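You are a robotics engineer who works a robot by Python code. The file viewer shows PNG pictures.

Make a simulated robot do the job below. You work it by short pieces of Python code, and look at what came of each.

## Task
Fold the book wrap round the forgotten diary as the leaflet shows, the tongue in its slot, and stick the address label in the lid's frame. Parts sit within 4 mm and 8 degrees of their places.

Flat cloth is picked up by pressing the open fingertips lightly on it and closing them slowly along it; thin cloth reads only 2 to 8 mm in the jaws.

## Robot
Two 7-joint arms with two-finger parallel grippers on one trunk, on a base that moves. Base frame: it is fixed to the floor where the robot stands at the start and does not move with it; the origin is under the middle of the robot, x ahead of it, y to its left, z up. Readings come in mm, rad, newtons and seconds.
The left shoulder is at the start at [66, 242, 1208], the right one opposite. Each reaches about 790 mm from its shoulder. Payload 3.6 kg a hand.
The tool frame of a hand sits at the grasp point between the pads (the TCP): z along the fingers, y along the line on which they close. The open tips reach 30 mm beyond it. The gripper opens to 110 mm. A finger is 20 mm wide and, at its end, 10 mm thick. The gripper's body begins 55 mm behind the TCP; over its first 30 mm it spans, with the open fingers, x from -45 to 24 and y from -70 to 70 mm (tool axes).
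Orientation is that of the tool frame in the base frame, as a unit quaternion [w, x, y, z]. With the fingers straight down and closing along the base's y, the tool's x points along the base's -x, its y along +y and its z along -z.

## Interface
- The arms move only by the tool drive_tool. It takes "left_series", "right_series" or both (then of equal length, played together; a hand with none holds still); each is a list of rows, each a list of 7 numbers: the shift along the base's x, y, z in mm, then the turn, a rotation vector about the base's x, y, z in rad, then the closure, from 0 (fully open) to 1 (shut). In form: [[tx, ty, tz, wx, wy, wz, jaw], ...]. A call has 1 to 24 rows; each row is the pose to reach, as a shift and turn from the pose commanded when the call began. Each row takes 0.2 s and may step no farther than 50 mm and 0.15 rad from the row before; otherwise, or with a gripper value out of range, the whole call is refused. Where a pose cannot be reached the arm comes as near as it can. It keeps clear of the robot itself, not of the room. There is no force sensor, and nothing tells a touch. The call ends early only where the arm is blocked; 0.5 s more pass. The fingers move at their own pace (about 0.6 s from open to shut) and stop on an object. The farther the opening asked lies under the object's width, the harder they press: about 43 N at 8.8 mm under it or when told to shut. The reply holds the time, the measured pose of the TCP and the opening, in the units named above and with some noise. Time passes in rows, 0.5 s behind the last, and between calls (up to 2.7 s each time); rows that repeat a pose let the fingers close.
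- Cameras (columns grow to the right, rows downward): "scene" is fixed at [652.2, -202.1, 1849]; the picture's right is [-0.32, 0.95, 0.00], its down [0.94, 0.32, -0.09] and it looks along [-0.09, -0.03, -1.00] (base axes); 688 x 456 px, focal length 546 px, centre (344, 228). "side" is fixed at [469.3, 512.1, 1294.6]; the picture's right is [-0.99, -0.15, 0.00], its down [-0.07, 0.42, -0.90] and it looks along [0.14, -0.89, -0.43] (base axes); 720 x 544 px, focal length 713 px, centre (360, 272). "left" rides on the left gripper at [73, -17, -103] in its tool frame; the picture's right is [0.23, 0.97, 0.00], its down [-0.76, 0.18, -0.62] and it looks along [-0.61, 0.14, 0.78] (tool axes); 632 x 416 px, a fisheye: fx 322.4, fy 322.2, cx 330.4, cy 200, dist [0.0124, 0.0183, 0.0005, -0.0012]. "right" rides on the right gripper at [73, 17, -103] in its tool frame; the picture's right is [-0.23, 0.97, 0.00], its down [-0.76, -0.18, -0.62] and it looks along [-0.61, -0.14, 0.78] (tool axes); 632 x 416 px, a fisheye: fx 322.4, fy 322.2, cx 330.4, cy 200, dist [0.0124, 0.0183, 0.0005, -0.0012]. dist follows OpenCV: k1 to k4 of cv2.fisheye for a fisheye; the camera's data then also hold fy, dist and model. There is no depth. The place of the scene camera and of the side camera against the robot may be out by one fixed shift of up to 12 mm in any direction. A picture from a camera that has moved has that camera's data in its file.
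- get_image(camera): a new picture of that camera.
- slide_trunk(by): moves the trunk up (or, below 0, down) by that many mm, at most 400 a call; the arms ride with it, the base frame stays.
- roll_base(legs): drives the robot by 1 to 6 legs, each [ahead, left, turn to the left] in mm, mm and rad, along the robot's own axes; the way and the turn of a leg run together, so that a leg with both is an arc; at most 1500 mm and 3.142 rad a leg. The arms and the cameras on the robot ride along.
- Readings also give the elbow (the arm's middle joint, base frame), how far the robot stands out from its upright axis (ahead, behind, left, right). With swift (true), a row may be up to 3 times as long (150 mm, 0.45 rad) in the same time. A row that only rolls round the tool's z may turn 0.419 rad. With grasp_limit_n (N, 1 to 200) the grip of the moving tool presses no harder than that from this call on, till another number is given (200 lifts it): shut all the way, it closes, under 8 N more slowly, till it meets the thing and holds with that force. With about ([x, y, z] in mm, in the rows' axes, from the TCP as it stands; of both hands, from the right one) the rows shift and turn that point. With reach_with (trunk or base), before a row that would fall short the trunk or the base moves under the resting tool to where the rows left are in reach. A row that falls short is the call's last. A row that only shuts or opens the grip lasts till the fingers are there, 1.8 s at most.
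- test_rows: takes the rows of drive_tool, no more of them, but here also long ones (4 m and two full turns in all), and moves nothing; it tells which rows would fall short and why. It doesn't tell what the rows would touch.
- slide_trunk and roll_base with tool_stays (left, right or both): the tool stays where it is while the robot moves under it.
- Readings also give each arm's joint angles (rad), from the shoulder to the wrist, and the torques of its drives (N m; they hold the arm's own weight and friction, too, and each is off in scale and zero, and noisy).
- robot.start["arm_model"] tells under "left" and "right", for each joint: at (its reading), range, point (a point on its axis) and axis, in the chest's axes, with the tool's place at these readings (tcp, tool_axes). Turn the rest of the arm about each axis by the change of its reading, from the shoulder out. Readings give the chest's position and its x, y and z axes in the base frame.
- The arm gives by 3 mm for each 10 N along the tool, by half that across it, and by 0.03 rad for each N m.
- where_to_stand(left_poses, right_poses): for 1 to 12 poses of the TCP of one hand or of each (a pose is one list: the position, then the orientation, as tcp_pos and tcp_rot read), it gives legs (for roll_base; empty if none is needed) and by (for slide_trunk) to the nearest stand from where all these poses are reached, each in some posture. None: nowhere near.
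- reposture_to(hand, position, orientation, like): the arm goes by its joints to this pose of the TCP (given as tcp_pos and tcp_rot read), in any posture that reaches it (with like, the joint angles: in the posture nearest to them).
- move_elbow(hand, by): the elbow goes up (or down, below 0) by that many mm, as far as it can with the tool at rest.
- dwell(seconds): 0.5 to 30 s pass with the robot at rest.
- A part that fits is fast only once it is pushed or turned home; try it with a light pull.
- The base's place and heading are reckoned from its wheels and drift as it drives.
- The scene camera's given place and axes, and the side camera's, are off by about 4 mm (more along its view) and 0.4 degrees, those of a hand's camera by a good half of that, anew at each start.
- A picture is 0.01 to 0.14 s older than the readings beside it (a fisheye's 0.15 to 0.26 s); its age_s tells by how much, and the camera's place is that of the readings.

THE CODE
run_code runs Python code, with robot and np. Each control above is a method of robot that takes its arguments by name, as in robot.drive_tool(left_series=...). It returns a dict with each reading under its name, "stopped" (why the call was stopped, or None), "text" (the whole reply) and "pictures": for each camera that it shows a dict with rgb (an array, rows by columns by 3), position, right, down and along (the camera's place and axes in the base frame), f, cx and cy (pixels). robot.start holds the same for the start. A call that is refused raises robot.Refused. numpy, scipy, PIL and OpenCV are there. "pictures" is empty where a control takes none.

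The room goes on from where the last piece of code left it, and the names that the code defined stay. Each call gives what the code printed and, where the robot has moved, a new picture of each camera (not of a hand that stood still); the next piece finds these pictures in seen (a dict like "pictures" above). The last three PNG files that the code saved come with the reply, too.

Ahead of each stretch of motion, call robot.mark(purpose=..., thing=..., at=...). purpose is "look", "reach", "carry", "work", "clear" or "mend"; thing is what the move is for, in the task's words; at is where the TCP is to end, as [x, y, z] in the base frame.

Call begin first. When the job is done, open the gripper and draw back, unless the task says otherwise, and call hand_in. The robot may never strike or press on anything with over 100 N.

Request:
begin()

```text
The code runs in /workdir/runs/start0.
time: 0.0
left_tcp_pos: [347.7, -17.8, 1144.6]
left_tcp_rot: [-0.001, 0.0, 1.0, 0.0]
left_grip_width: 110.0
left_joint angles: [2.201, 0.187, -1.646, 1.871, -1.63, 1.749, -2.046]
left_joint torques: [11.79, 1.77, 7.39, -2.62, 0.1, -0.03, -0.06]
left_elbow: [342.6, 269.5, 1355.7]
right_tcp_pos: [338.3, -343.5, 1145.6]
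right_tcp_rot: [0.0, -0.002, 1.0, 0.0]
right_grip_width: 110.0
right_joint angles: [1.813, 1.361, -1.215, 2.229, 2.861, -2.484, 1.899]
right_joint torques: [10.73, -0.45, 8.17, -1.21, 0.02, 0.03, 0.04]
right_elbow: [155.8, -542.1, 1228.3]
trunk travel left (down, up): [-323.0, 440.0]
robot x, y, heading: [-2.4, -3.3, -0.0]
stands out: [420.0, 270.0, 326.0, 610.0]
chest position: [46.5, 0.7, 1210.8]
chest axes: [[0.9918, 0.0, -0.1279], [0.0, 1.0, 0.0002], [0.1279, -0.0002, 0.9918]]
at 0 s; pictures: scene, right, left, side
```

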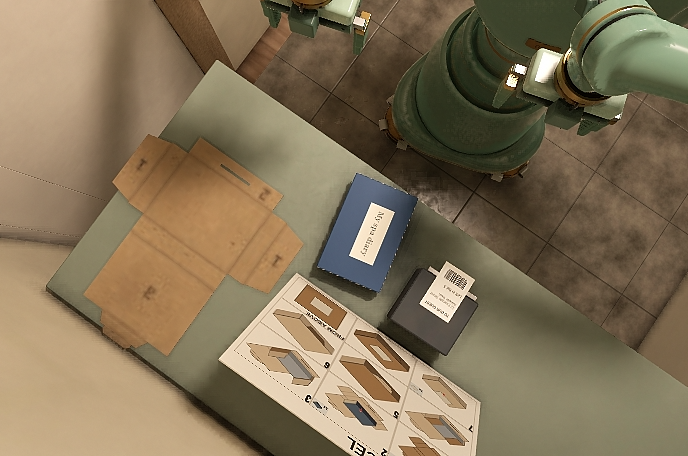

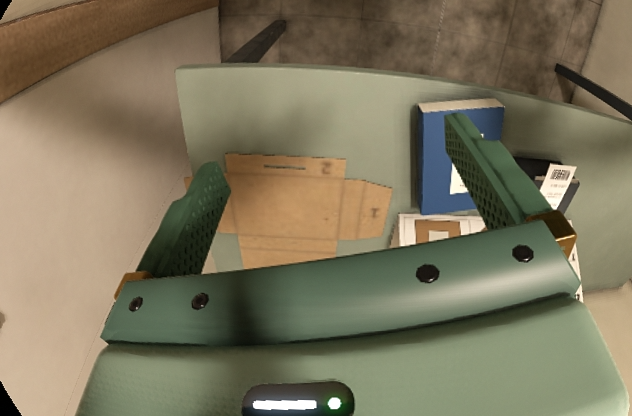

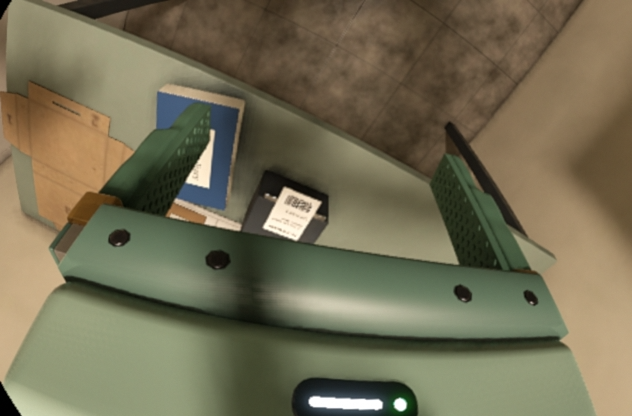

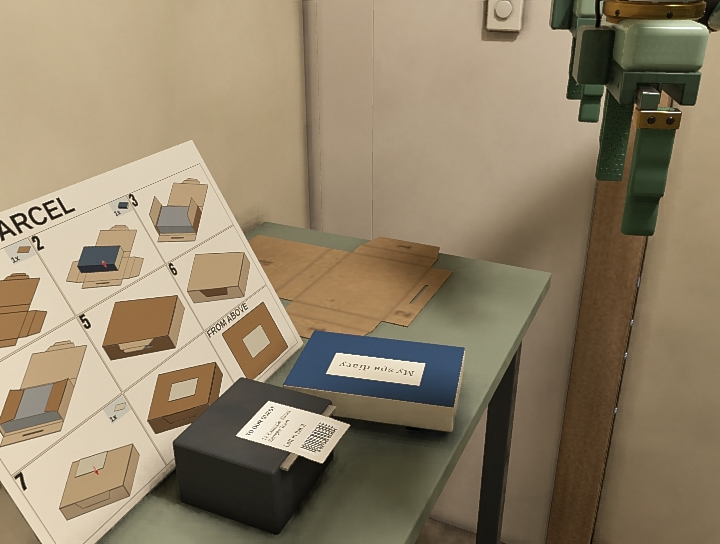

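```python
import cv2, os
from PIL import Image
print(os.getcwd())
print(robot.start.keys())
P=robot.start['pictures']
for k,v in P.items():
    print(k,{a:(b if a!='rgb' else b.shape) for a,b in v.items()})
def up(img,box,s,name):
    x0,y0,x1,y1=box
    im=Image.fromarray(img).crop(box).resize((int((x1-x0)*s),int((y1-y0)*s)),Image.LANCZOS)
    im.save(name); return im
up(P['side']['rgb'],(0,130,320,544),3.2,'a.png')
im=up(P['scene']['rgb'],(210,260,500,456),5,'b.png'); im.rotate(180).save('b.png')
up(P['scene']['rgb'],(60,110,330,380),4.5,'c.png')
print(robot.start['arm_model'])
```

```text
/workdir/runs/start0
dict_keys(['stopped', 'text', 'time', 'left_tcp_pos', 'left_tcp_rot', 'left_grip_width', 'left_joint angles', 'left_joint torques', 'left_elbow', 'right_tcp_pos', 'right_tcp_rot', 'right_grip_width', 'right_joint angles', 'right_joint torques', 'right_elbow', 'trunk travel left (down, up)', 'robot x, y, heading', 'stands out', 'chest position', 'chest axes', 'pictures', 'arm_model'])
scene {'position': array([ 652.2, -202.1, 1849. ]), 'right': array([-0.3223,  0.9466,  0.    ]), 'down': array([ 0.9425,  0.3209, -0.0938]), 'along': array([-0.0888, -0.0302, -0.9956]), 'f': 545.5, 'cx': 344.0, 'cy': 228.0, 'age_s': 0.105, 'rgb': (456, 688, 3)}
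right {'position': array([ 267.4, -326.8, 1247.8]), 'right': array([ 2.237e-01,  9.746e-01, -9.000e-04]), 'down': array([ 0.7612, -0.1742,  0.6246]), 'along': array([ 0.6087, -0.1404, -0.7808]), 'f': 322.4, 'cx': 330.4, 'cy': 200.0, 'fy': 322.2, 'dist': array([ 0.0124,  0.0183,  0.0005, -0.0012]), 'model': 'fisheye', 'age_s': 0.186, 'rgb': (416, 632, 3)}
left {'position': array([ 275.5,  -34.8, 1248.1]), 'right': array([-2.271e-01,  9.738e-01,  8.000e-04]), 'down': array([0.7618, 0.1771, 0.6232]), 'along': array([ 0.6067,  0.142 , -0.7821]), 'f': 322.4, 'cx': 330.4, 'cy': 200.0, 'fy': 322.2, 'dist': array([ 0.0124,  0.0183,  0.0005, -0.0012]), 'model': 'fisheye', 'age_s': 0.166, 'rgb': (416, 632, 3)}
side {'position': array([ 469.3,  512.1, 1294.6]), 'right': array([-0.9881, -0.1539,  0.    ]), 'down': array([-0.0657,  0.4217, -0.9043]), 'along': array([ 0.1391, -0.8936, -0.4268]), 'f': 713.4, 'cx': 360.0, 'cy': 272.0, 'age_s': 0.12, 'rgb': (544, 720, 3)}
{'left': {'at': [2.20086, 0.18762, -1.64672, 1.87047, -1.62979, 1.74847, -2.04553], 'range': [[-1.15192, 2.96706], [-0.40143, 2.56563], [-2.56563, 2.56563], [0.03491, 2.51327], [-2.86234, 2.86234], [-2.86234, 2.86234], [-3.00197, 3.00197]], 'point': [[19.4, 173.9, 0.2], [19.4, 241.9, 0.2], [93.7, 259.4, 54.4], [272.7, 271.6, 182.3], [292.1, 177.0, 187.4], [282.7, -17.1, 163.0], [289.7, -17.1, 108.4]], 'axis': [[0.0, -1.0, 0.0002], [-0.5896, 0.0002, 0.8077], [-0.7935, -0.1866, -0.5792], [0.5765, 0.0743, -0.8137], [0.048, 0.9911, 0.1245], [0.6997, 0.3961, 0.5946], [-0.1282, 0.0003, 0.9918]], 'slides': [False, False, False, False, False, False, False], 'tcp': [307.0, -17.1, -25.4], 'tool_axes': [[-0.9918, 0.0, -0.1282], [0.0, 1.0, -0.0003], [0.1282, -0.0003, -0.9918]]}, 'right': {'at': [1.8127, 1.36066, -1.21405, 2.22931,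 2.8599, -2.4836, 1.89892], 'range': [[-1.15192, 2.96706], [-0.40143, 2.56563], [-2.56563, 2.56563], [0.03491, 2.51327], [-2.86234, 2.86234], [-2.86234, 2.86234], [-3.00197, 3.00197]], 'point': [[19.4, -173.5, 0.2], [19.4, -241.5, 0.3], [38.4, -333.0, 5.0], [106.1, -540.9, 32.2], [172.5, -490.6, 81.3], [273.0, -343.1, 161.8], [280.1, -343.2, 107.3]], 'axis': [[0.0, -1.0, 0.0002], [0.2399, -0.0002, -0.9708], [0.2025, -0.978, 0.0502], [-0.5563, -0.0727, 0.8278], [0.5135, 0.7531, 0.4113], [0.8769, 0.2798, -0.391], [0.1288, -0.0019, -0.9917]], 'slides': [False, False, False, False, False, False, False], 'tcp': [297.5, -343.5, -26.6], 'tool_axes': [[-0.9917, -0.0021, -0.1288], [-0.0018, 1.0, -0.0021], [0.1288, -0.0019, -0.9917]]}}
at 0 s; pictures: a.png, b.png, c.png
```

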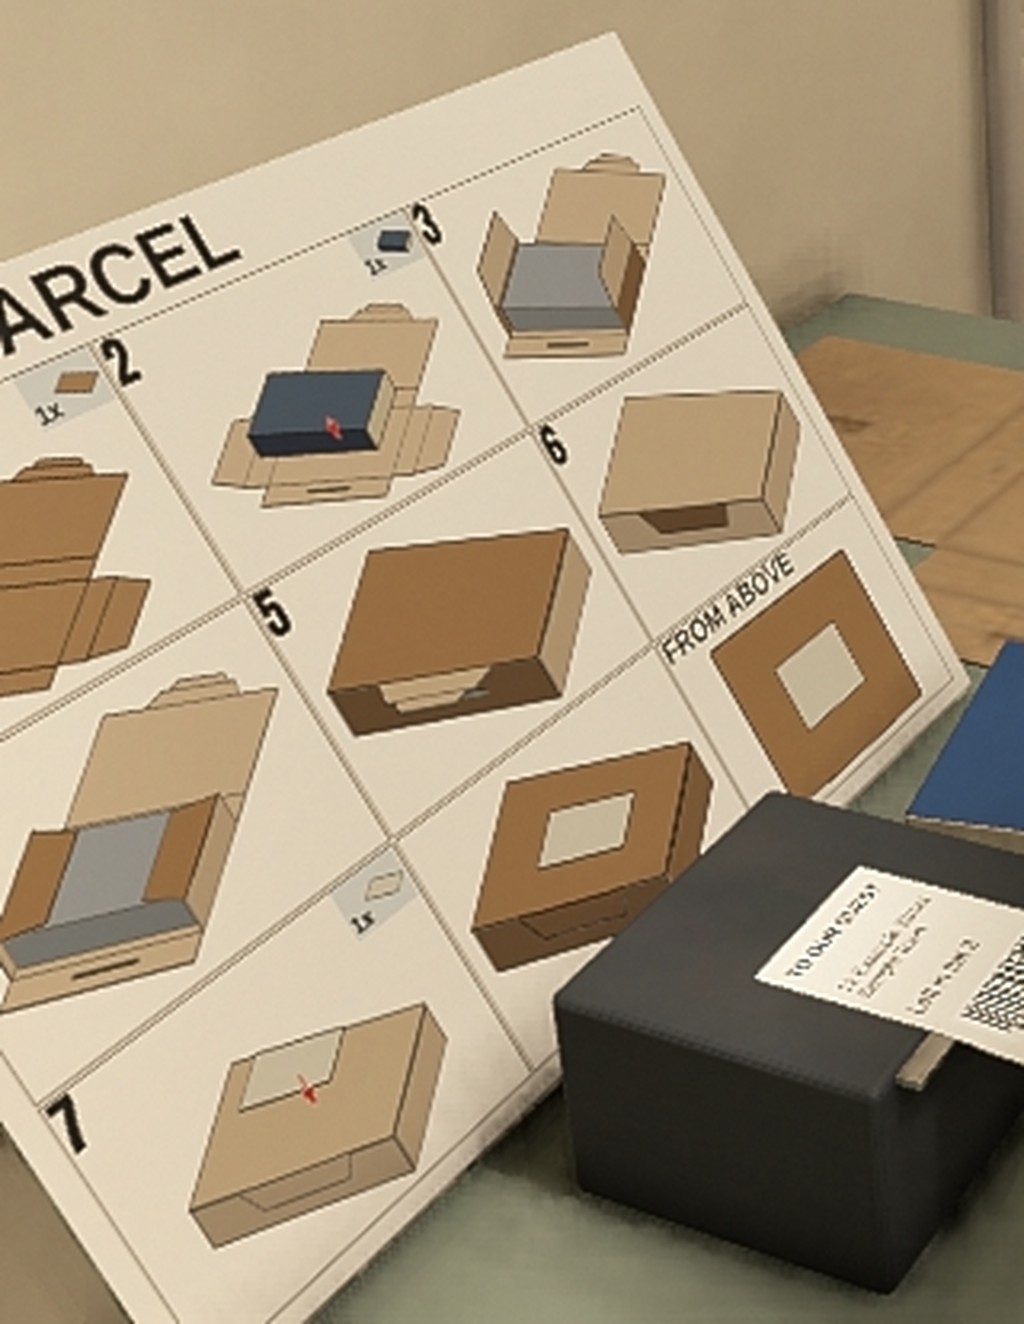

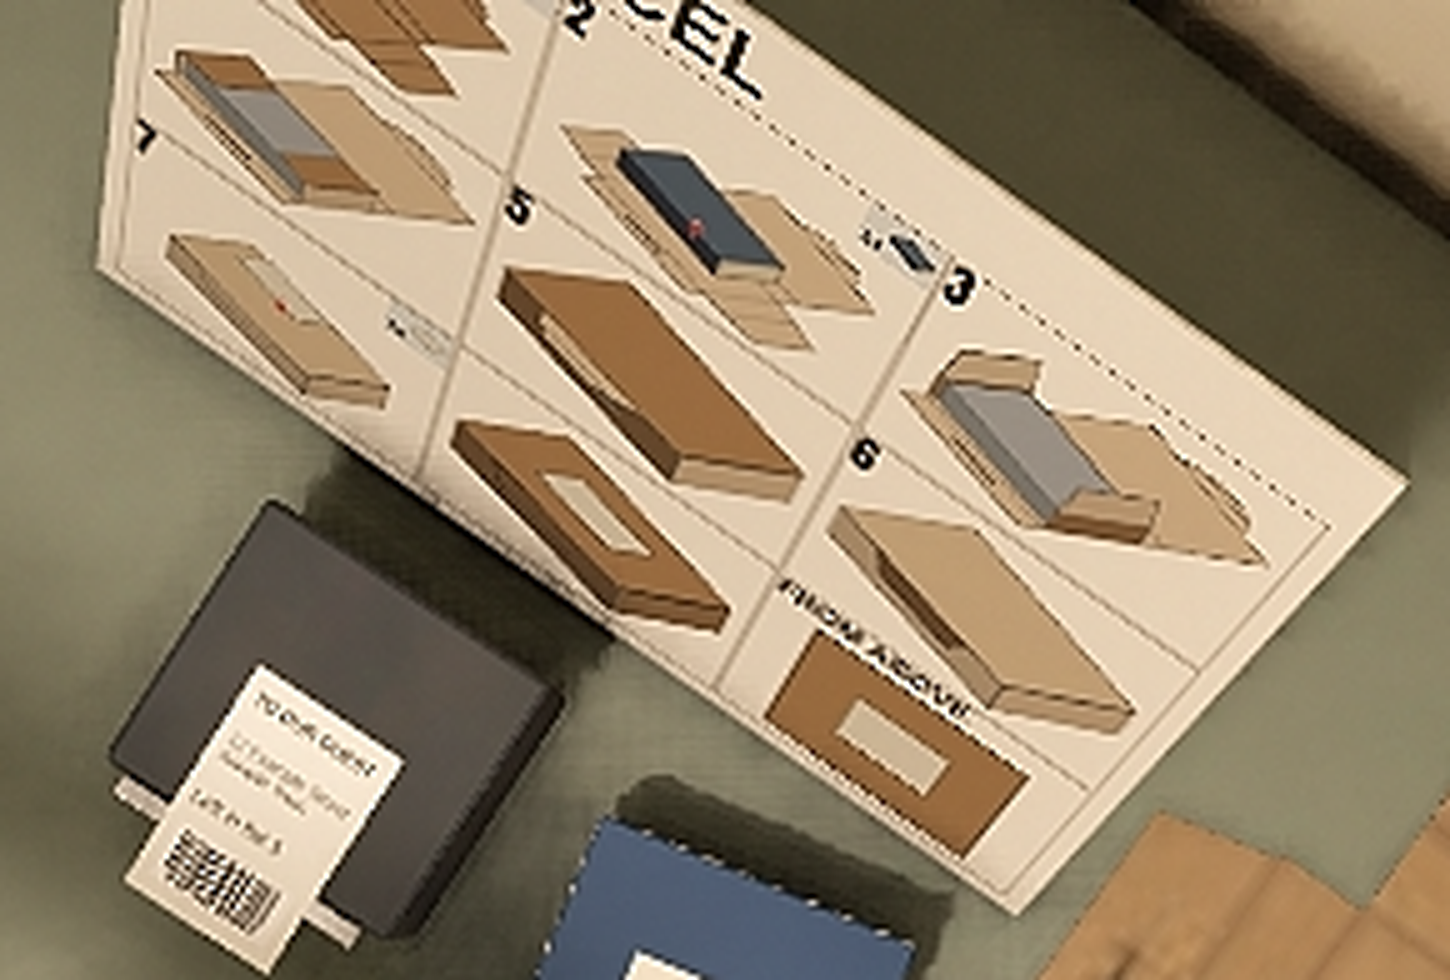

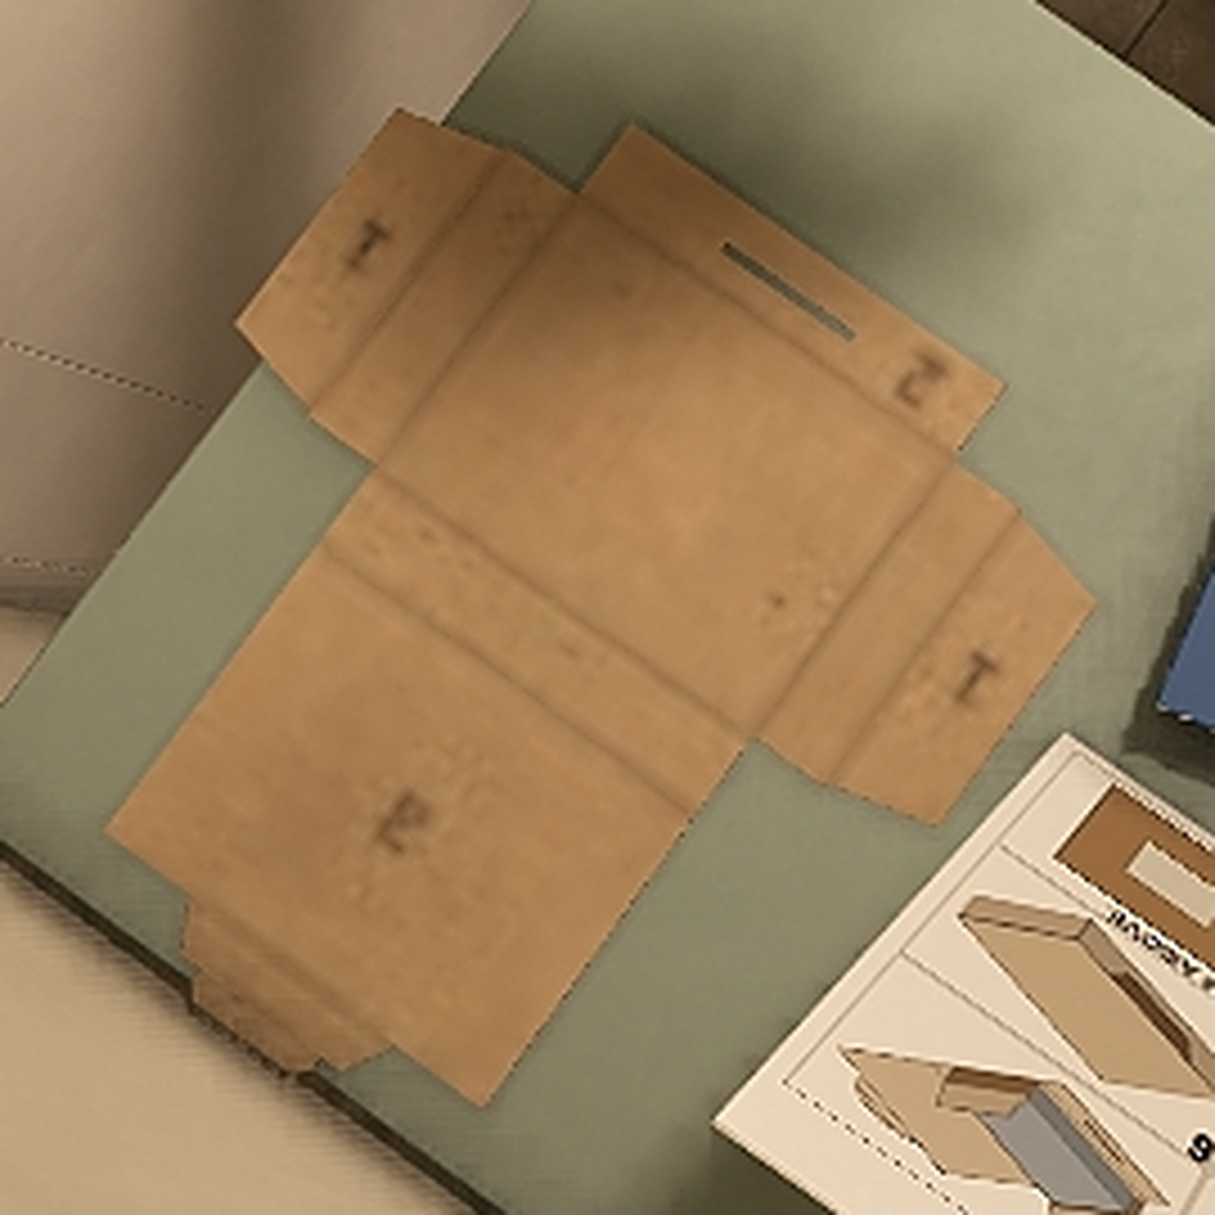

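```python
def grab(cam,n=6):
    acc=None
    for i in range(n):
        r=robot.get_image(camera=cam)
        p=r['pictures'][cam]
        acc=p['rgb'].astype(float) if acc is None else acc+p['rgb']
    p=dict(p); p['rgb']=np.clip(acc/n+.5,0,255).astype(np.uint8)
    return p
S0={c:grab(c) for c in ['scene','side','left','right']}
print(robot.get_image(camera='scene')['text'])
def ray(p,u,v):
    x=(u-p['cx'])/p['f']; y=(v-p['cy'])/p.get('fy',p['f'])
    if p.get('model')=='fisheye':
        td=np.hypot(x,y); k=p['dist']; t=td
        for i in range(10):
            t=td/(1+k[0]*t**2+k[1]*t**4+k[2]*t**6+k[3]*t**8)
        s=np.sin(t)/max(td,1e-9)
        d=x*s*p['right']+y*s*p['down']+np.cos(t)*p['along']
    else:
        d=x*p['right']+y*p['down']+p['along']
    return d/np.linalg.norm(d)
def proj(p,X):
    X=np.atleast_2d(np.array(X,float))-p['position']
    a=X@p['right'];b=X@p['down'];c=X@p['along']
    if p.get('model')=='fisheye':
        r=np.hypot(a,b); t=np.arctan2(r,c);k=p['dist']
        td=t*(1+k[0]*t**2+k[1]*t**4+k[2]*t**6+k[3]*t**8)
        s=td/np.maximum(r,1e-9)
        return np.stack([p['cx']+p['f']*a*s,p['cy']+p['fy']*b*s],-1)
    return np.stack([p['cx']+p['f']*a/c,p['cy']+p['f']*b/c],-1)
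def onz(p,u,v,z):
    d=ray(p,u,v); return p['position']+d*(z-p['position'][2])/d[2]
def tri(obs):
    A=np.zeros((3,3));b=np.zeros(3)
    for p,u,v in obs:
        d=ray(p,u,v);M=np.eye(3)-np.outer(d,d);A+=M;b+=M@p['position']
    X=np.linalg.solve(A,b)
    return X,[np.round(proj(p,X)[0]-[u,v],1) for p,u,v in obs]
def zoom(p,box,s,name,grid=10,pts=None,lines=None):
    img=p['rgb'] if isinstance(p,dict) else p
    x0,y0,x1,y1=box
    im=np.array(Image.fromarray(img).crop(box).resize((int((x1-x0)*s),int((y1-y0)*s)),Image.BICUBIC))
    im=np.ascontiguousarray(im)
    f=lambda u,v:(int(round((u+.5-x0)*s-.5)),int(round((v+.5-y0)*s-.5)))
    if grid:
        for u in range((x0//grid+1)*grid,x1,grid):
            a=f(u,y0)[0]; cv2.line(im,(a,0),(a,8),(255,255,0),1)
            if u%(2*grid)==0: cv2.putText(im,str(u),(a-12,20),0,.4,(255,255,0),1)
        for v in range((y0//grid+1)*grid,y1,grid):
            a=f(x0,v)[1]; cv2.line(im,(0,a),(8,a),(255,255,0),1)
            if v%(2*grid)==0: cv2.putText(im,str(v),(10,a+4),0,.4,(255,255,0),1)
    if pts is not None:
        for q in proj(p,pts): cv2.circle(im,f(*q),3,(255,0,0),1)
    if lines is not None:
        for L in lines:
            L=np.array(L,float)
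            PP=np.concatenate([np.linspace(L[i],L[i+1],8) for i in range(len(L)-1)])
            q=np.array([f(*x) for x in proj(p,PP)],np.int32)
            cv2.polylines(im,[q],False,(0,255,255),1)
    Image.fromarray(im).save(name)
zoom(S0['side'],(220,200,560,480),4,'a.png')
zoom(S0['right'],(160,50,600,290),3.2,'b.png')
zoom(S0['left'],(0,50,360,270),4,'c.png')
```

```text
taken
at 0 s; pictures: a.png, b.png, c.png
```

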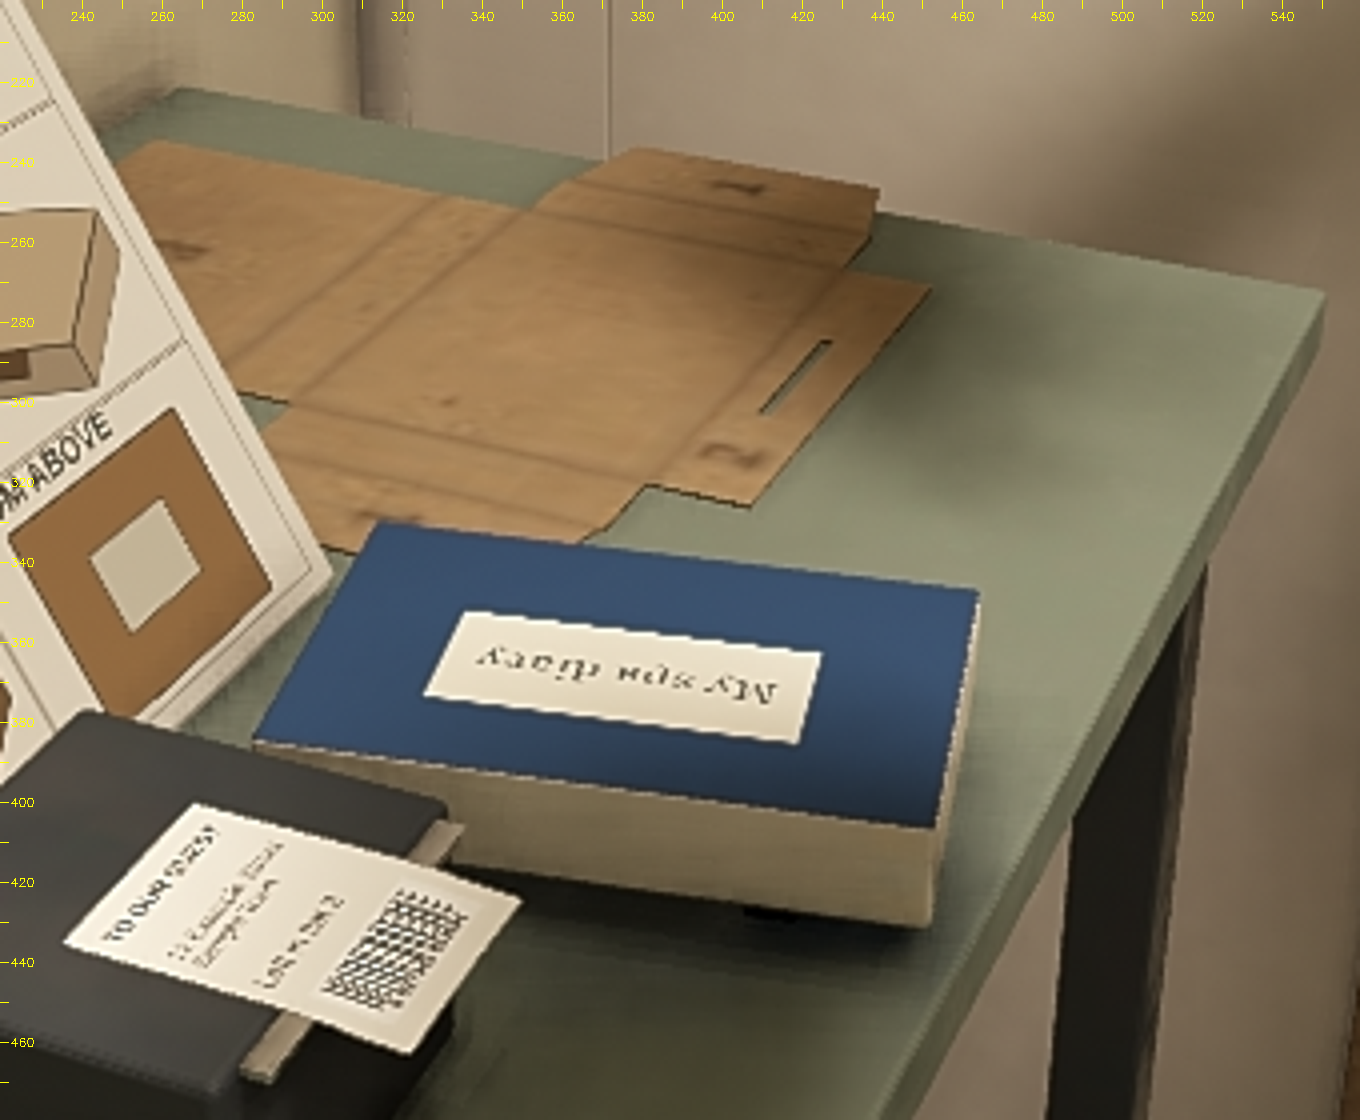

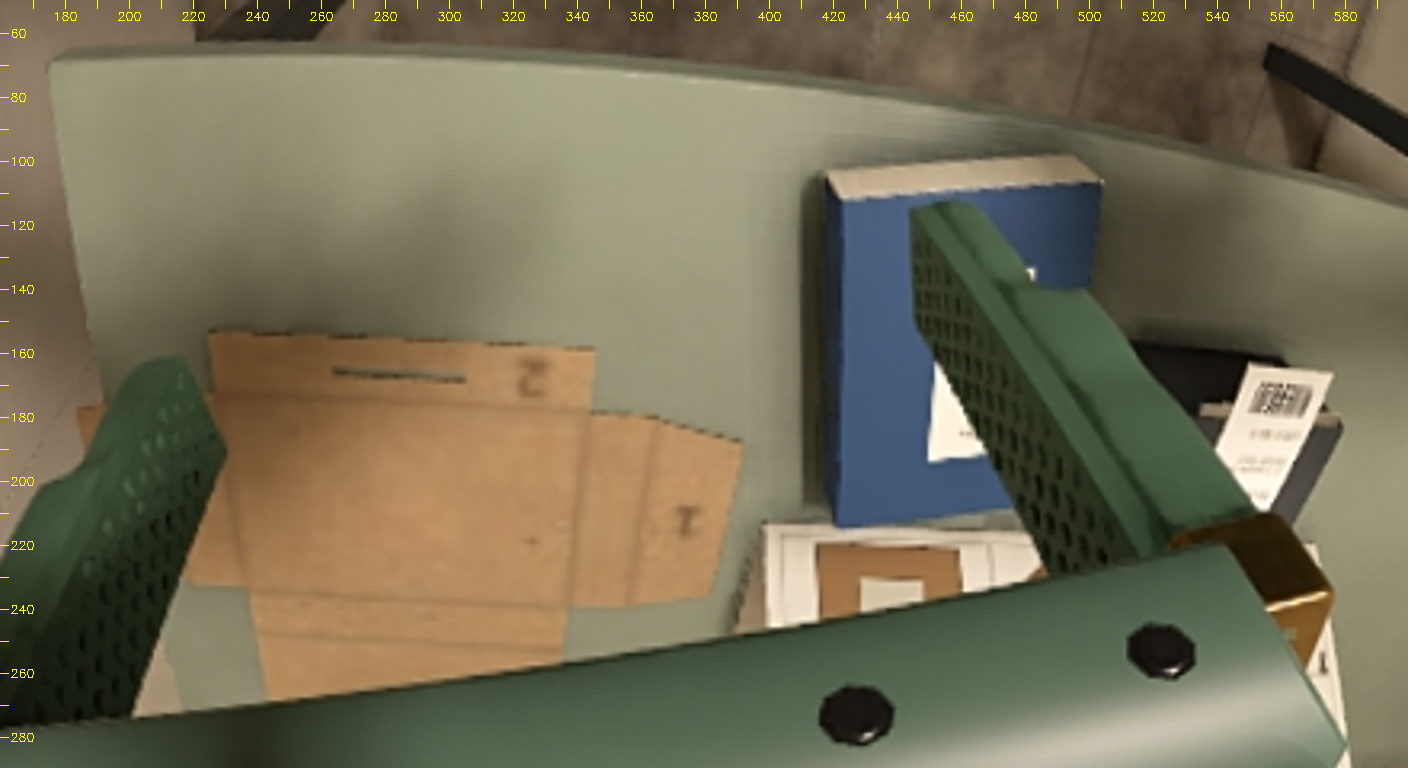

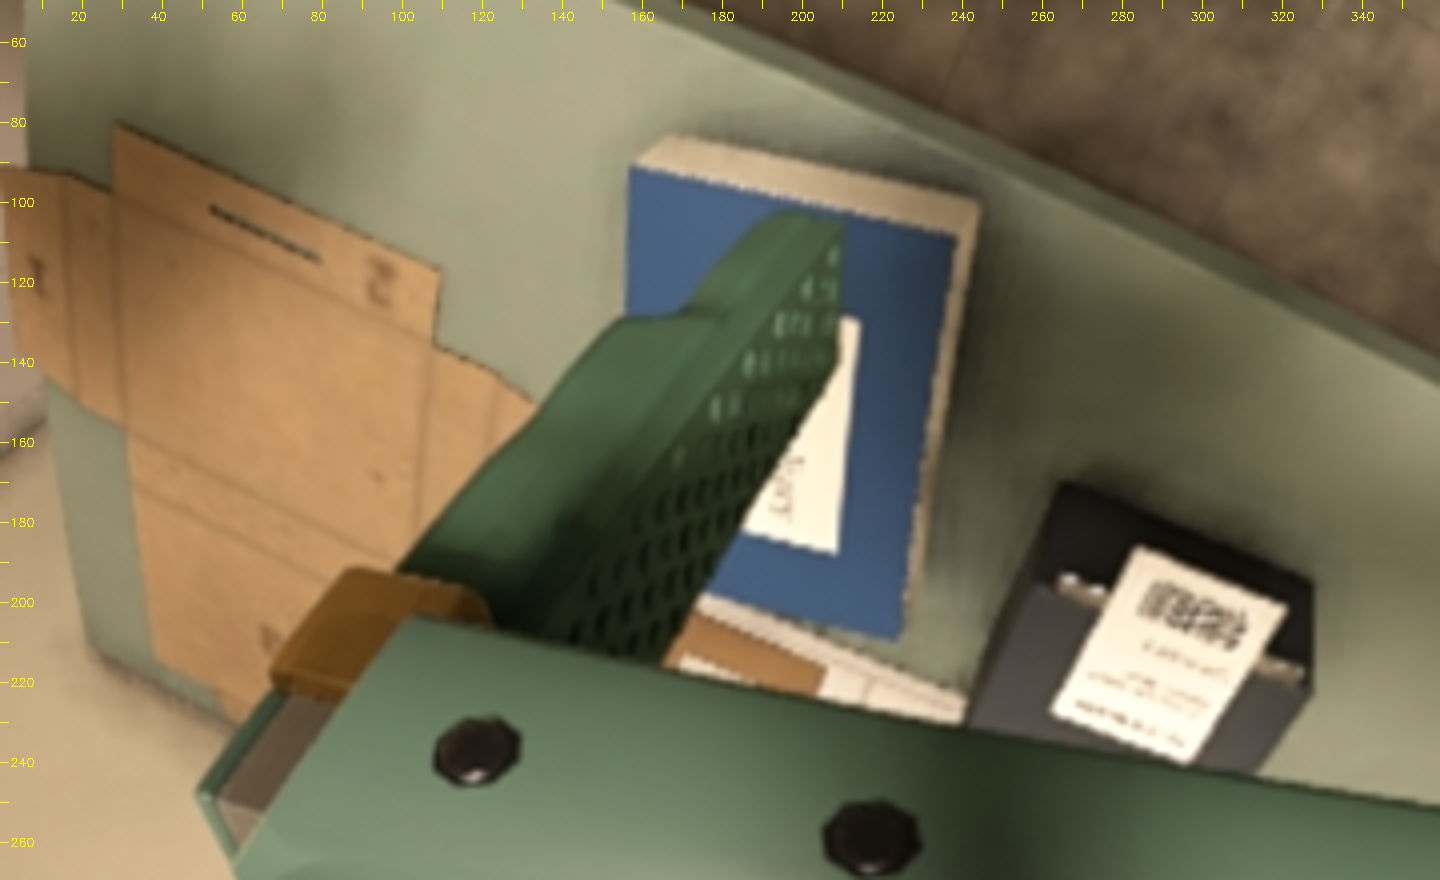

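```python
zoom(S0['scene'],(70,120,320,370),5,'a.png')
zoom(S0['scene'],(290,155,500,375),6,'b.png')
```

```text
at 0 s; pictures: a.png, b.png
```

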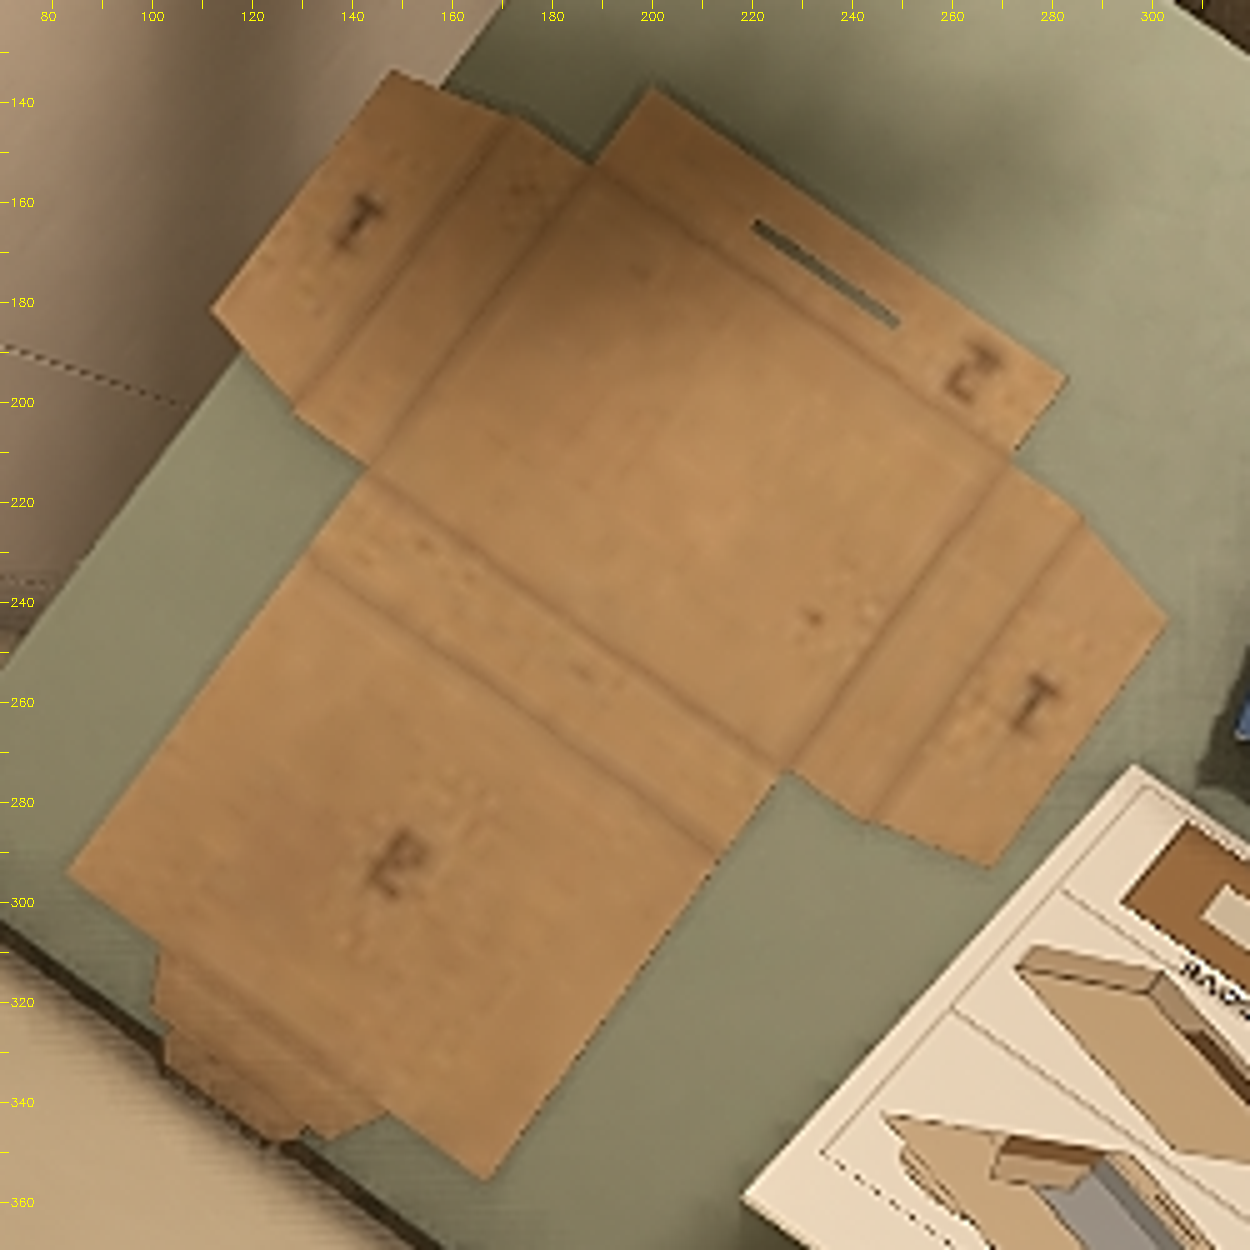

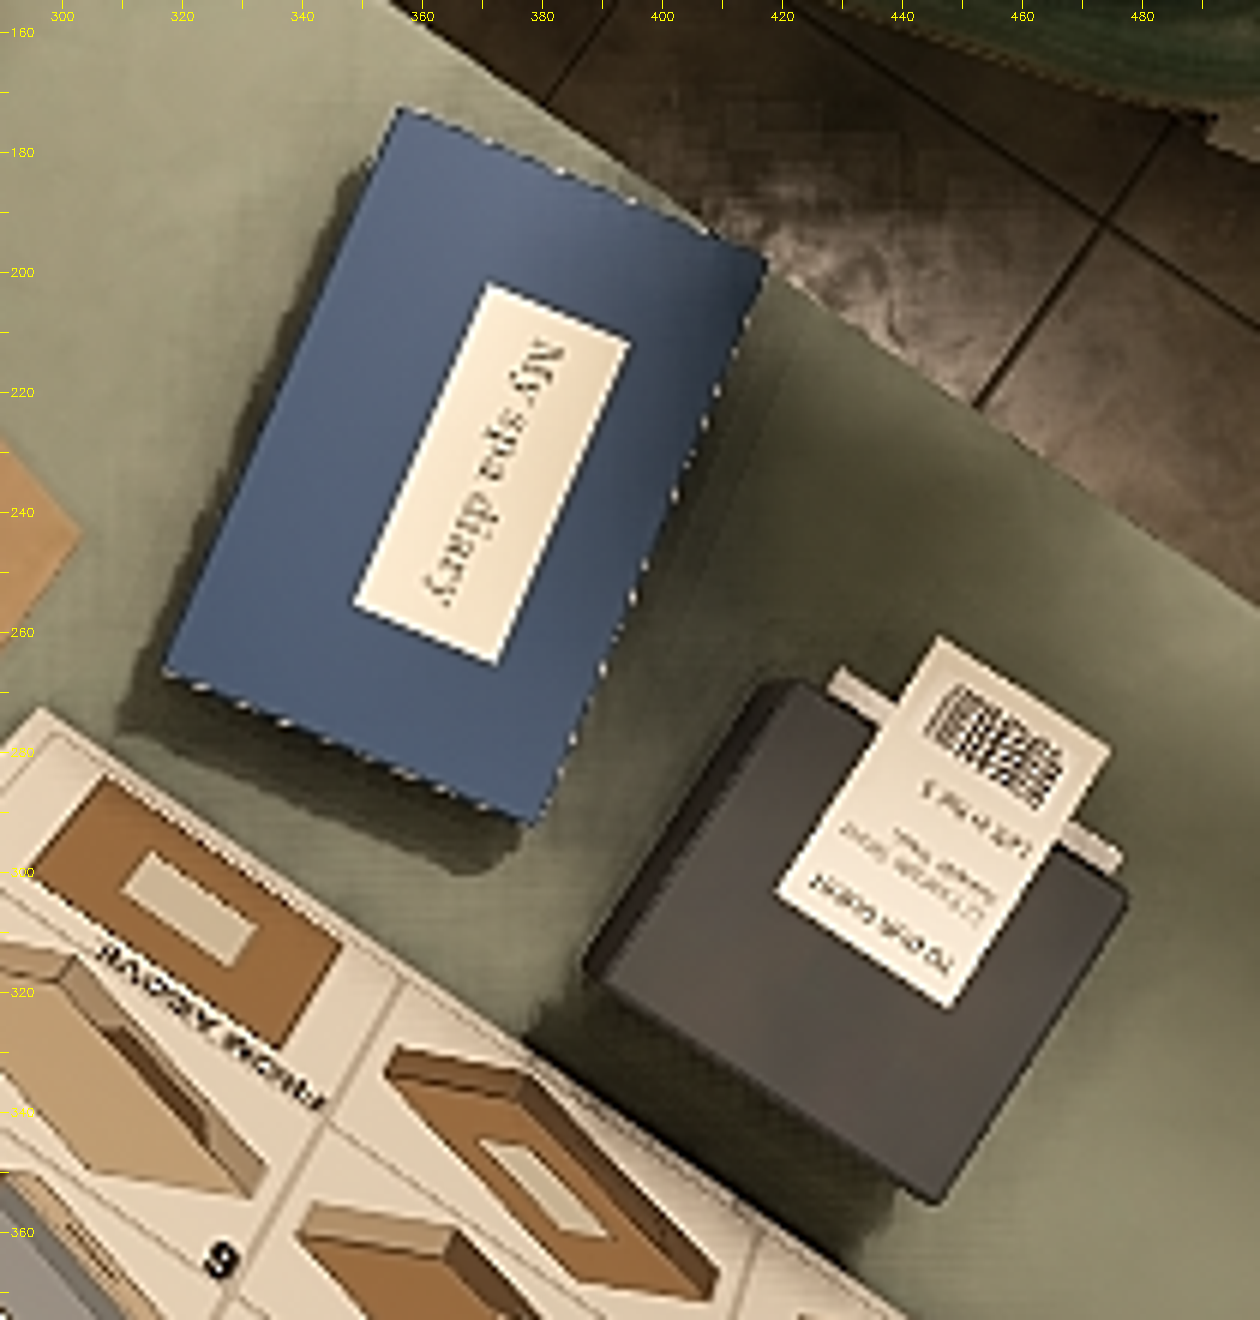

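```python
from scipy.spatial.transform import Rotation as Rot
from scipy.optimize import least_squares
np.set_printoptions(suppress=True,precision=1,linewidth=160)
def Z(x0,y0,s,d): return {k:(x0+(v[0]+.5)/s-.5,y0+(v[1]+.5)/s-.5) for k,v in d.items()}
O={}
O['scene']=Z(70,120,5,dict(fwR=(655,85),fwL=(1068,377),slR=(755,224),slL=(897,323),RF=(593,165),LF=(1013,456),LB=(785,770),RB=(369,467),rfF=(393,69),rfB=(210,309),lfF=(1168,621),lfB=(990,869),lidR=(67,874),knot=(813,618)))
O['scene'].update(Z(290,155,6,dict(dNR=(400,105),dNL=(770,257),dFL=(534,826),dFR=(162,670),lNR=(940,635),lNL=(1111,750),lFL=(950,1010),lFR=(775,890),pNR=(488,283),pNL=(632,343),pFL=(497,665),pFR=(353,603))))
O['side']=Z(220,200,4,dict(fwR=(931,286),fwL=(751,505),slR=(827,341),slL=(764,413),RF=(842,268),LF=(646,484),LB=(288,402),RB=(530,209),rfF=(879,189),rfB=(636,147),lidR=(152,141),knot=(447,401),dNR=(979,591),dNL=(936,827),dFL=(253,740),dFR=(378,521),bNL=(931,927),lFR=(195,802),lNR=(521,901),lNL=(411,1054),lFL=(63,942),tNR=(1325,292),pNR=(822,653),pNL=(798,744),pFL=(423,695),pFR=(465,611)))
O['right']=Z(160,50,3.2,dict(fwR=(209,331),fwL=(595,348),slR=(333,373),slL=(466,379),LF=(591,411),LB=(569,607),RB=(249,588),lfF=(742,441),lfB=(712,595),knot=(532,541),dNR=(842,201),dNL=(1103,181),dFR=(836,527),bNR=(825,172),bNL=(1075,155),lNR=(1248,363),lNL=(1333,373),tNR=(50,65),pFR=(928,462)))
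O['left']=Z(0,50,4,dict(fwR=(116,122),fwL=(441,269),slR=(209,207),slL=(321,262),RF=(113,192),LF=(434,345),RB=(127,427),knot=(376,476),lidR=(156,657),dNR=(629,165),dNL=(957,236),dFL=(900,641),bNR=(669,135),bNL=(980,203),lNR=(1137,546),lNL=(1287,607),lFR=(1051,712),lFL=(1189,763),pNL=(860,320),pFL=(838,554)))
O['scene']['tNR']=(218,60)
names=sorted({k for c in O for k in O[c]})
X0={n:tri([(S0[c],*O[c][n]) for c in O if n in O[c]]) for n in names}
for n in names: print(n,X0[n][0],X0[n][1])
def adj(p,d):
    q=dict(p); R=Rot.from_rotvec(d[3:6]).as_matrix()
    q['position']=p['position']+d[:3]
    for k in ['right','down','along']: q[k]=R@p[k]
    return q
cams=['scene','side','right','left']
def res(x):
    sh=x[:3]; r=list(sh/7)
    X=x[27:].reshape(-1,3)
    for i,c in enumerate(cams):
        d=x[3+6*i:9+6*i].copy()
        r+=list(d[:3]/(3 if i<2 else 1.5))+list(d[3:]/(0.005 if i<2 else 0.004))
        if i<2: d[:3]+=sh
        q=adj(S0[c],d)
        for n,uv in O[c].items(): r+=list((proj(q,X[names.index(n)])[0]-uv)/0.5)
    return np.array(r)
x0=np.concatenate([np.zeros(27)]+[X0[n][0] for n in names])
sol=least_squares(res,x0,x_scale='jac',loss='soft_l1')
x=sol.x; print(x[:3]); 
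for i in range(4): print(cams[i],x[3+6*i:6+6*i],np.degrees(x[6+6*i:9+6*i]).round(2))
X={n:x[27+3*i:30+3*i] for i,n in enumerate(names)}
for n in names: print(n,X[n])
print(np.sqrt(np.mean(res(x)**2)))
```

```text
LB [ 716.9 -417.1  798. ] [array([0.5, 1.6]), array([ 1.1, -1. ]), array([-0.5, -0.7])]
LF [ 574.2 -375.2  797.6] [array([0.3, 1.5]), array([ 1.9, -0.8]), array([-1. , -1.2]), array([0.3, 1.2])]
RB [ 657.3 -610.6  797. ] [array([0.6, 0.8]), array([ 0.4, -0.5]), array([-0.9, -1.3]), array([0. , 1.1])]
RF [ 516.8 -573.   794.3] [array([-0.5,  0.3]), array([1.8, 0.4]), array([0.3, 1.1])]
bNL [ 465.9 -117.5  812.2] [array([ 0.8, -0.6]), array([-1., -2.]), array([0.4, 2.6])]
bNR [ 455.  -241.8  814.9] [array([-0.3, -2. ]), array([-0.4,  2. ])]
dFL [ 655.3 -133.7  840.2] [array([0.2, 0.8]), array([1.6, 0.5]), array([-0.5,  0.3])]
dFR [ 646.9 -256.3  843.2] [array([0.4, 0.9]), array([ 0.7, -0.7]), array([-0.5, -0.4])]
dNL [ 465.4 -119.1  844.2] [array([0.7, 0.9]), array([ 1.7, -0.9]), array([-1.5, -2.1]), array([-0.2,  2.4])]
dNR [ 457.  -243.2  843.4] [array([0.6, 0.9]), array([ 1.4, -1. ]), array([-1.7, -2.1]), array([0.3, 2.3])]
fwL [ 536.5 -365.8  796.9] [array([0.4, 0.7]), array([ 1.3, -0.4]), array([-1.3, -1.4]), array([0.3, 1.9])]
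fwR [ 480.  -558.3  796.4] [array([0.4, 1.1]), array([ 1.5, -0. ]), array([-1.2, -1. ]), array([0.2, 1.6])]
knot [ 657.4 -427.6  797.1] [array([0.4, 1. ]), array([ 1.3, -0.6]), array([-1.1, -1.1]), array([0.5, 1.4])]
lFL [666.2  -2.2 870.9] [array([0.3, 0.5]), array([1.3, 0.7]), array([-0.6,  0.3])]
lFR [650.3 -62.  870.6] [array([0.2, 1. ]), array([1.8, 0.3]), array([-0.4,  0.1])]
lNL [578.5  20.8 869.9] [array([0.6, 1. ]), array([ 1.4, -0.6]), array([-0.6, -2.1]), array([-0.9,  1.9])]
lNR [562.9 -38.2 869.3] [array([0.3, 1.2]), array([ 2. , -0.7]), array([-0.6, -1.9]), array([-0.4,  1.8])]
lfB [ 724.  -329.4  803.6] [array([0.9, 0.2]), array([-0.8,  0.3])]
lfF [ 612.8 -297.7  800.5] [array([0.4, 0.1]), array([-0.3,  0.2])]
lidR [ 842.4 -668.3  793.2] [array([-0.5,  0.6]), array([ 1.3, -0.1]), array([0.5, 0.3])]
pFL [ 612.2 -160.5  842.1] [array([-0. ,  0.7]), array([1.6, 0.5]), array([-0.3,  0.4])]
pFR [ 609.6 -206.5  845.4] [array([0.8, 1.5]), array([ 0.7, -1.8]), array([-0.8, -1.2])]
pNL [ 504.  -153.2  841.4] [array([-0.4,  0.4]), array([2.1, 0.7]), array([-0.1,  1. ])]
pNR [ 501.5 -200.8  842.5] [array([-0.2,  0.9]), array([ 1.5, -0.2])]
rfB [ 620.2 -694.   794. ] [array([-0.1,  1.1]), array([ 1.2, -0.1])]
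rfF [ 507.2 -659.8  795. ] [array([-0.1,  1. ]), array([ 1.2, -0.2])]
slL [ 538.9 -434.7  798.4] [array([0.8, 1.3]), array([ 0.8, -0.9]), array([-1.4, -1.4]), array([0.2, 1.1])]
slR [ 519.4 -501.9  796.9] [array([0.3, 0.9]), array([ 1.2, -0.7]), array([-1.4, -1.6]), array([0.6, 1.7])]
tNR [ 322.5 -579.7  795.9] [array([0.2, 1.2]), array([ 0.3, -0.5]), array([-0.7, -0.7])]
[-0.8  0.6  1.5]
scene [ 0.7  0.9 -0.6] [ 0.1 -0.1  0.1]
side [-0.8 -0.7  0.9] [ 0.  0. -0.]
right [-2.7 -0.6 -0.1] [-0.1  0.   0.1]
left [3.  0.6 0.1] [-0.  -0.1 -0. ]
LB [ 715.8 -416.7  798.4]
LF [ 574.  -374.3  798.7]
RB [ 656.9 -609.4  798.5]
RF [ 517.1 -569.1  798.2]
bNL [ 464.8 -117.6  813.7]
bNR [ 456.4 -242.   812.3]
dFL [ 654.5 -132.   844. ]
dFR [ 645.6 -256.   843.9]
dNL [ 465.  -118.4  845.5]
dNR [ 456.5 -242.4  844.7]
fwL [ 536.  -364.8  798.4]
fwR [ 479.6 -557.   798. ]
knot [ 656.8 -426.5  798.5]
lFL [665.3  -1.3 874.4]
lFR [649.7 -60.7 874. ]
lNL [577.7  21.2 871.4]
lNR [562.4 -37.7 870.7]
lfB [ 725.3 -328.9  798.7]
lfF [ 613.6 -297.1  794.9]
lidR [ 841.5 -664.3  796.6]
pFL [ 611.7 -158.6  845.9]
pFR [ 608.3 -206.   845.4]
pNL [ 504.1 -151.4  845.3]
pNR [ 500.9 -198.9  845.5]
rfB [ 619.5 -691.1  796.7]
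rfF [ 506.7 -657.   797.7]
slL [ 538.3 -433.6  799.7]
slR [ 518.9 -500.8  798.4]
tNR [ 321.2 -578.9  797.4]
0.43836279926536376
at 0 s; pictures: none, as the robot has not moved
```

```python
CORR={}
for i,c in enumerate(cams):
    d=x[3+6*i:9+6*i].copy()
    if i<2: d[:3]+=x[:3]
    CORR[c]=d
C0={c:adj(S0[c],CORR[c]) for c in cams}
ctr=(X['RF']+X['LF']+X['LB']+X['RB'])/4
v=(X['LF']-X['RF']+X['LB']-X['RB']+X['fwL']-X['fwR']); v[2]=0; v/=np.linalg.norm(v)
u=np.array([v[1],-v[0],0])
print(ctr,u.round(3),np.degrees(np.arctan2(u[1],u[0])))
def rect(p,o,eu,ev,ur,vr,s,name=None,grid=20):
    # picture: up = +u, left = +v (as the robot sees it)
    us=np.arange(ur[1],ur[0],-1/s); vs=np.arange(vr[1],vr[0],-1/s)
    U,V=np.meshgrid(us,vs,indexing='ij')
    PP=o+U[...,None]*eu+V[...,None]*ev
    q=proj(p,PP.reshape(-1,3)).reshape(*U.shape,2).astype(np.float32)
    im=cv2.remap(p['rgb'],q[...,0],q[...,1],cv2.INTER_CUBIC)
    if grid:
        for a in range(int(np.ceil(ur[0]/grid))*grid,int(ur[1]),grid):
            y=int(round((ur[1]-a)*s)); cv2.line(im,(0,y),(10,y),(255,255,0),1); cv2.putText(im,str(a),(12,y+4),0,.4,(255,255,0),1)
            for b in range(int(np.ceil(vr[0]/grid))*grid,int(vr[1]),grid):
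                cv2.circle(im,(int(round((vr[1]-b)*s)),y),1,(0,255,255),-1)
        for b in range(int(np.ceil(vr[0]/grid))*grid,int(vr[1]),grid):
            xx=int(round((vr[1]-b)*s)); cv2.line(im,(xx,0),(xx,10),(255,255,0),1); cv2.putText(im,str(b),(xx-12,22),0,.4,(255,255,0),1)
    if name: Image.fromarray(im).save(name)
    return im
rect(C0['scene'],ctr,u,v,(-150,320),(-220,220),3,'a.png')
for n in names: print(n,np.array([(X[n]-ctr)@u,(X[n]-ctr)@v,X[n][2]]))
# leaflet
L1,e=tri([(C0['scene'],296.2,272.5),(C0['side'],302.5,343)]);print(L1,e)
L2,e=tri([(C0['scene'],218,359),(C0['side'],191.5,140)]);print(L2,e)
up_=L2-L1; h=np.linalg.norm(up_); up_/=h
L3=onz(C0['scene'],481,401,L1[2]); print(L3,h)
lv=(L3-L1);w=np.linalg.norm(lv);lv/=w; print(w,lv@up_)
rect(C0['side'],L1,up_,lv,(-5,h+5),(-5,w+5),3.5,'b.png',grid=0)
rect(C0['scene'],L1,up_,lv,(-5,h+5),(-5,w+5),3.5,'c.png',grid=0)
```

```text
[ 616.  -492.4  798.4] [ 1.  -0.3  0. ] -16.533894827440356
LB [ 74.2 101.  798.4]
LF [-73.8 101.2 798.7]
RB [  72.5 -100.5  798.5]
RF [ -72.9 -101.7  798.2]
bNL [-251.6  316.3  813.7]
bNR [-224.2  194.6  812.3]
dFL [-65.6 356.5 844. ]
dFR [-38.8 235.1 843.9]
dNL [-251.2  315.5  845.5]
dNR [-224.   194.2  844.7]
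fwL [-113.    99.5  798.4]
fwR [-112.3 -100.7  798. ]
knot [ 20.5  74.8 798.5]
lFL [-92.4 484.8 874.4]
lFR [-90.5 423.4 874. ]
lNL [-182.9  481.4  871.4]
lNR [-180.7  420.6  870.7]
lfB [ 58.3 187.9 798.7]
lfF [-57.9 186.6 794.9]
lidR [ 265.1 -100.6  796.6]
pFL [-99.1 318.8 845.9]
pFR [-88.8 272.4 845.4]
pNL [-204.3  295.1  845.3]
pNR [-193.8  248.7  845.5]
rfB [  60.  -189.5  796.7]
rfF [ -57.8 -188.9  797.7]
slL [-91.2  34.3 799.7]
slR [-90.6 -35.7 798.4]
tNR [-258.  -166.8  797.4]
[ 670.1 -290.6  802.4] [array([0., 0.]), array([ 0.1, -0. ])]
[ 815.9 -333.1 1062.1] [array([ 0. , -0.8]), array([-0.8, -0.1])]
[784.7 116.5 802.4] 300.9293113635845
422.8470729273319 -0.004734712348652255
at 0 s; pictures: a.png, b.png, c.png
```

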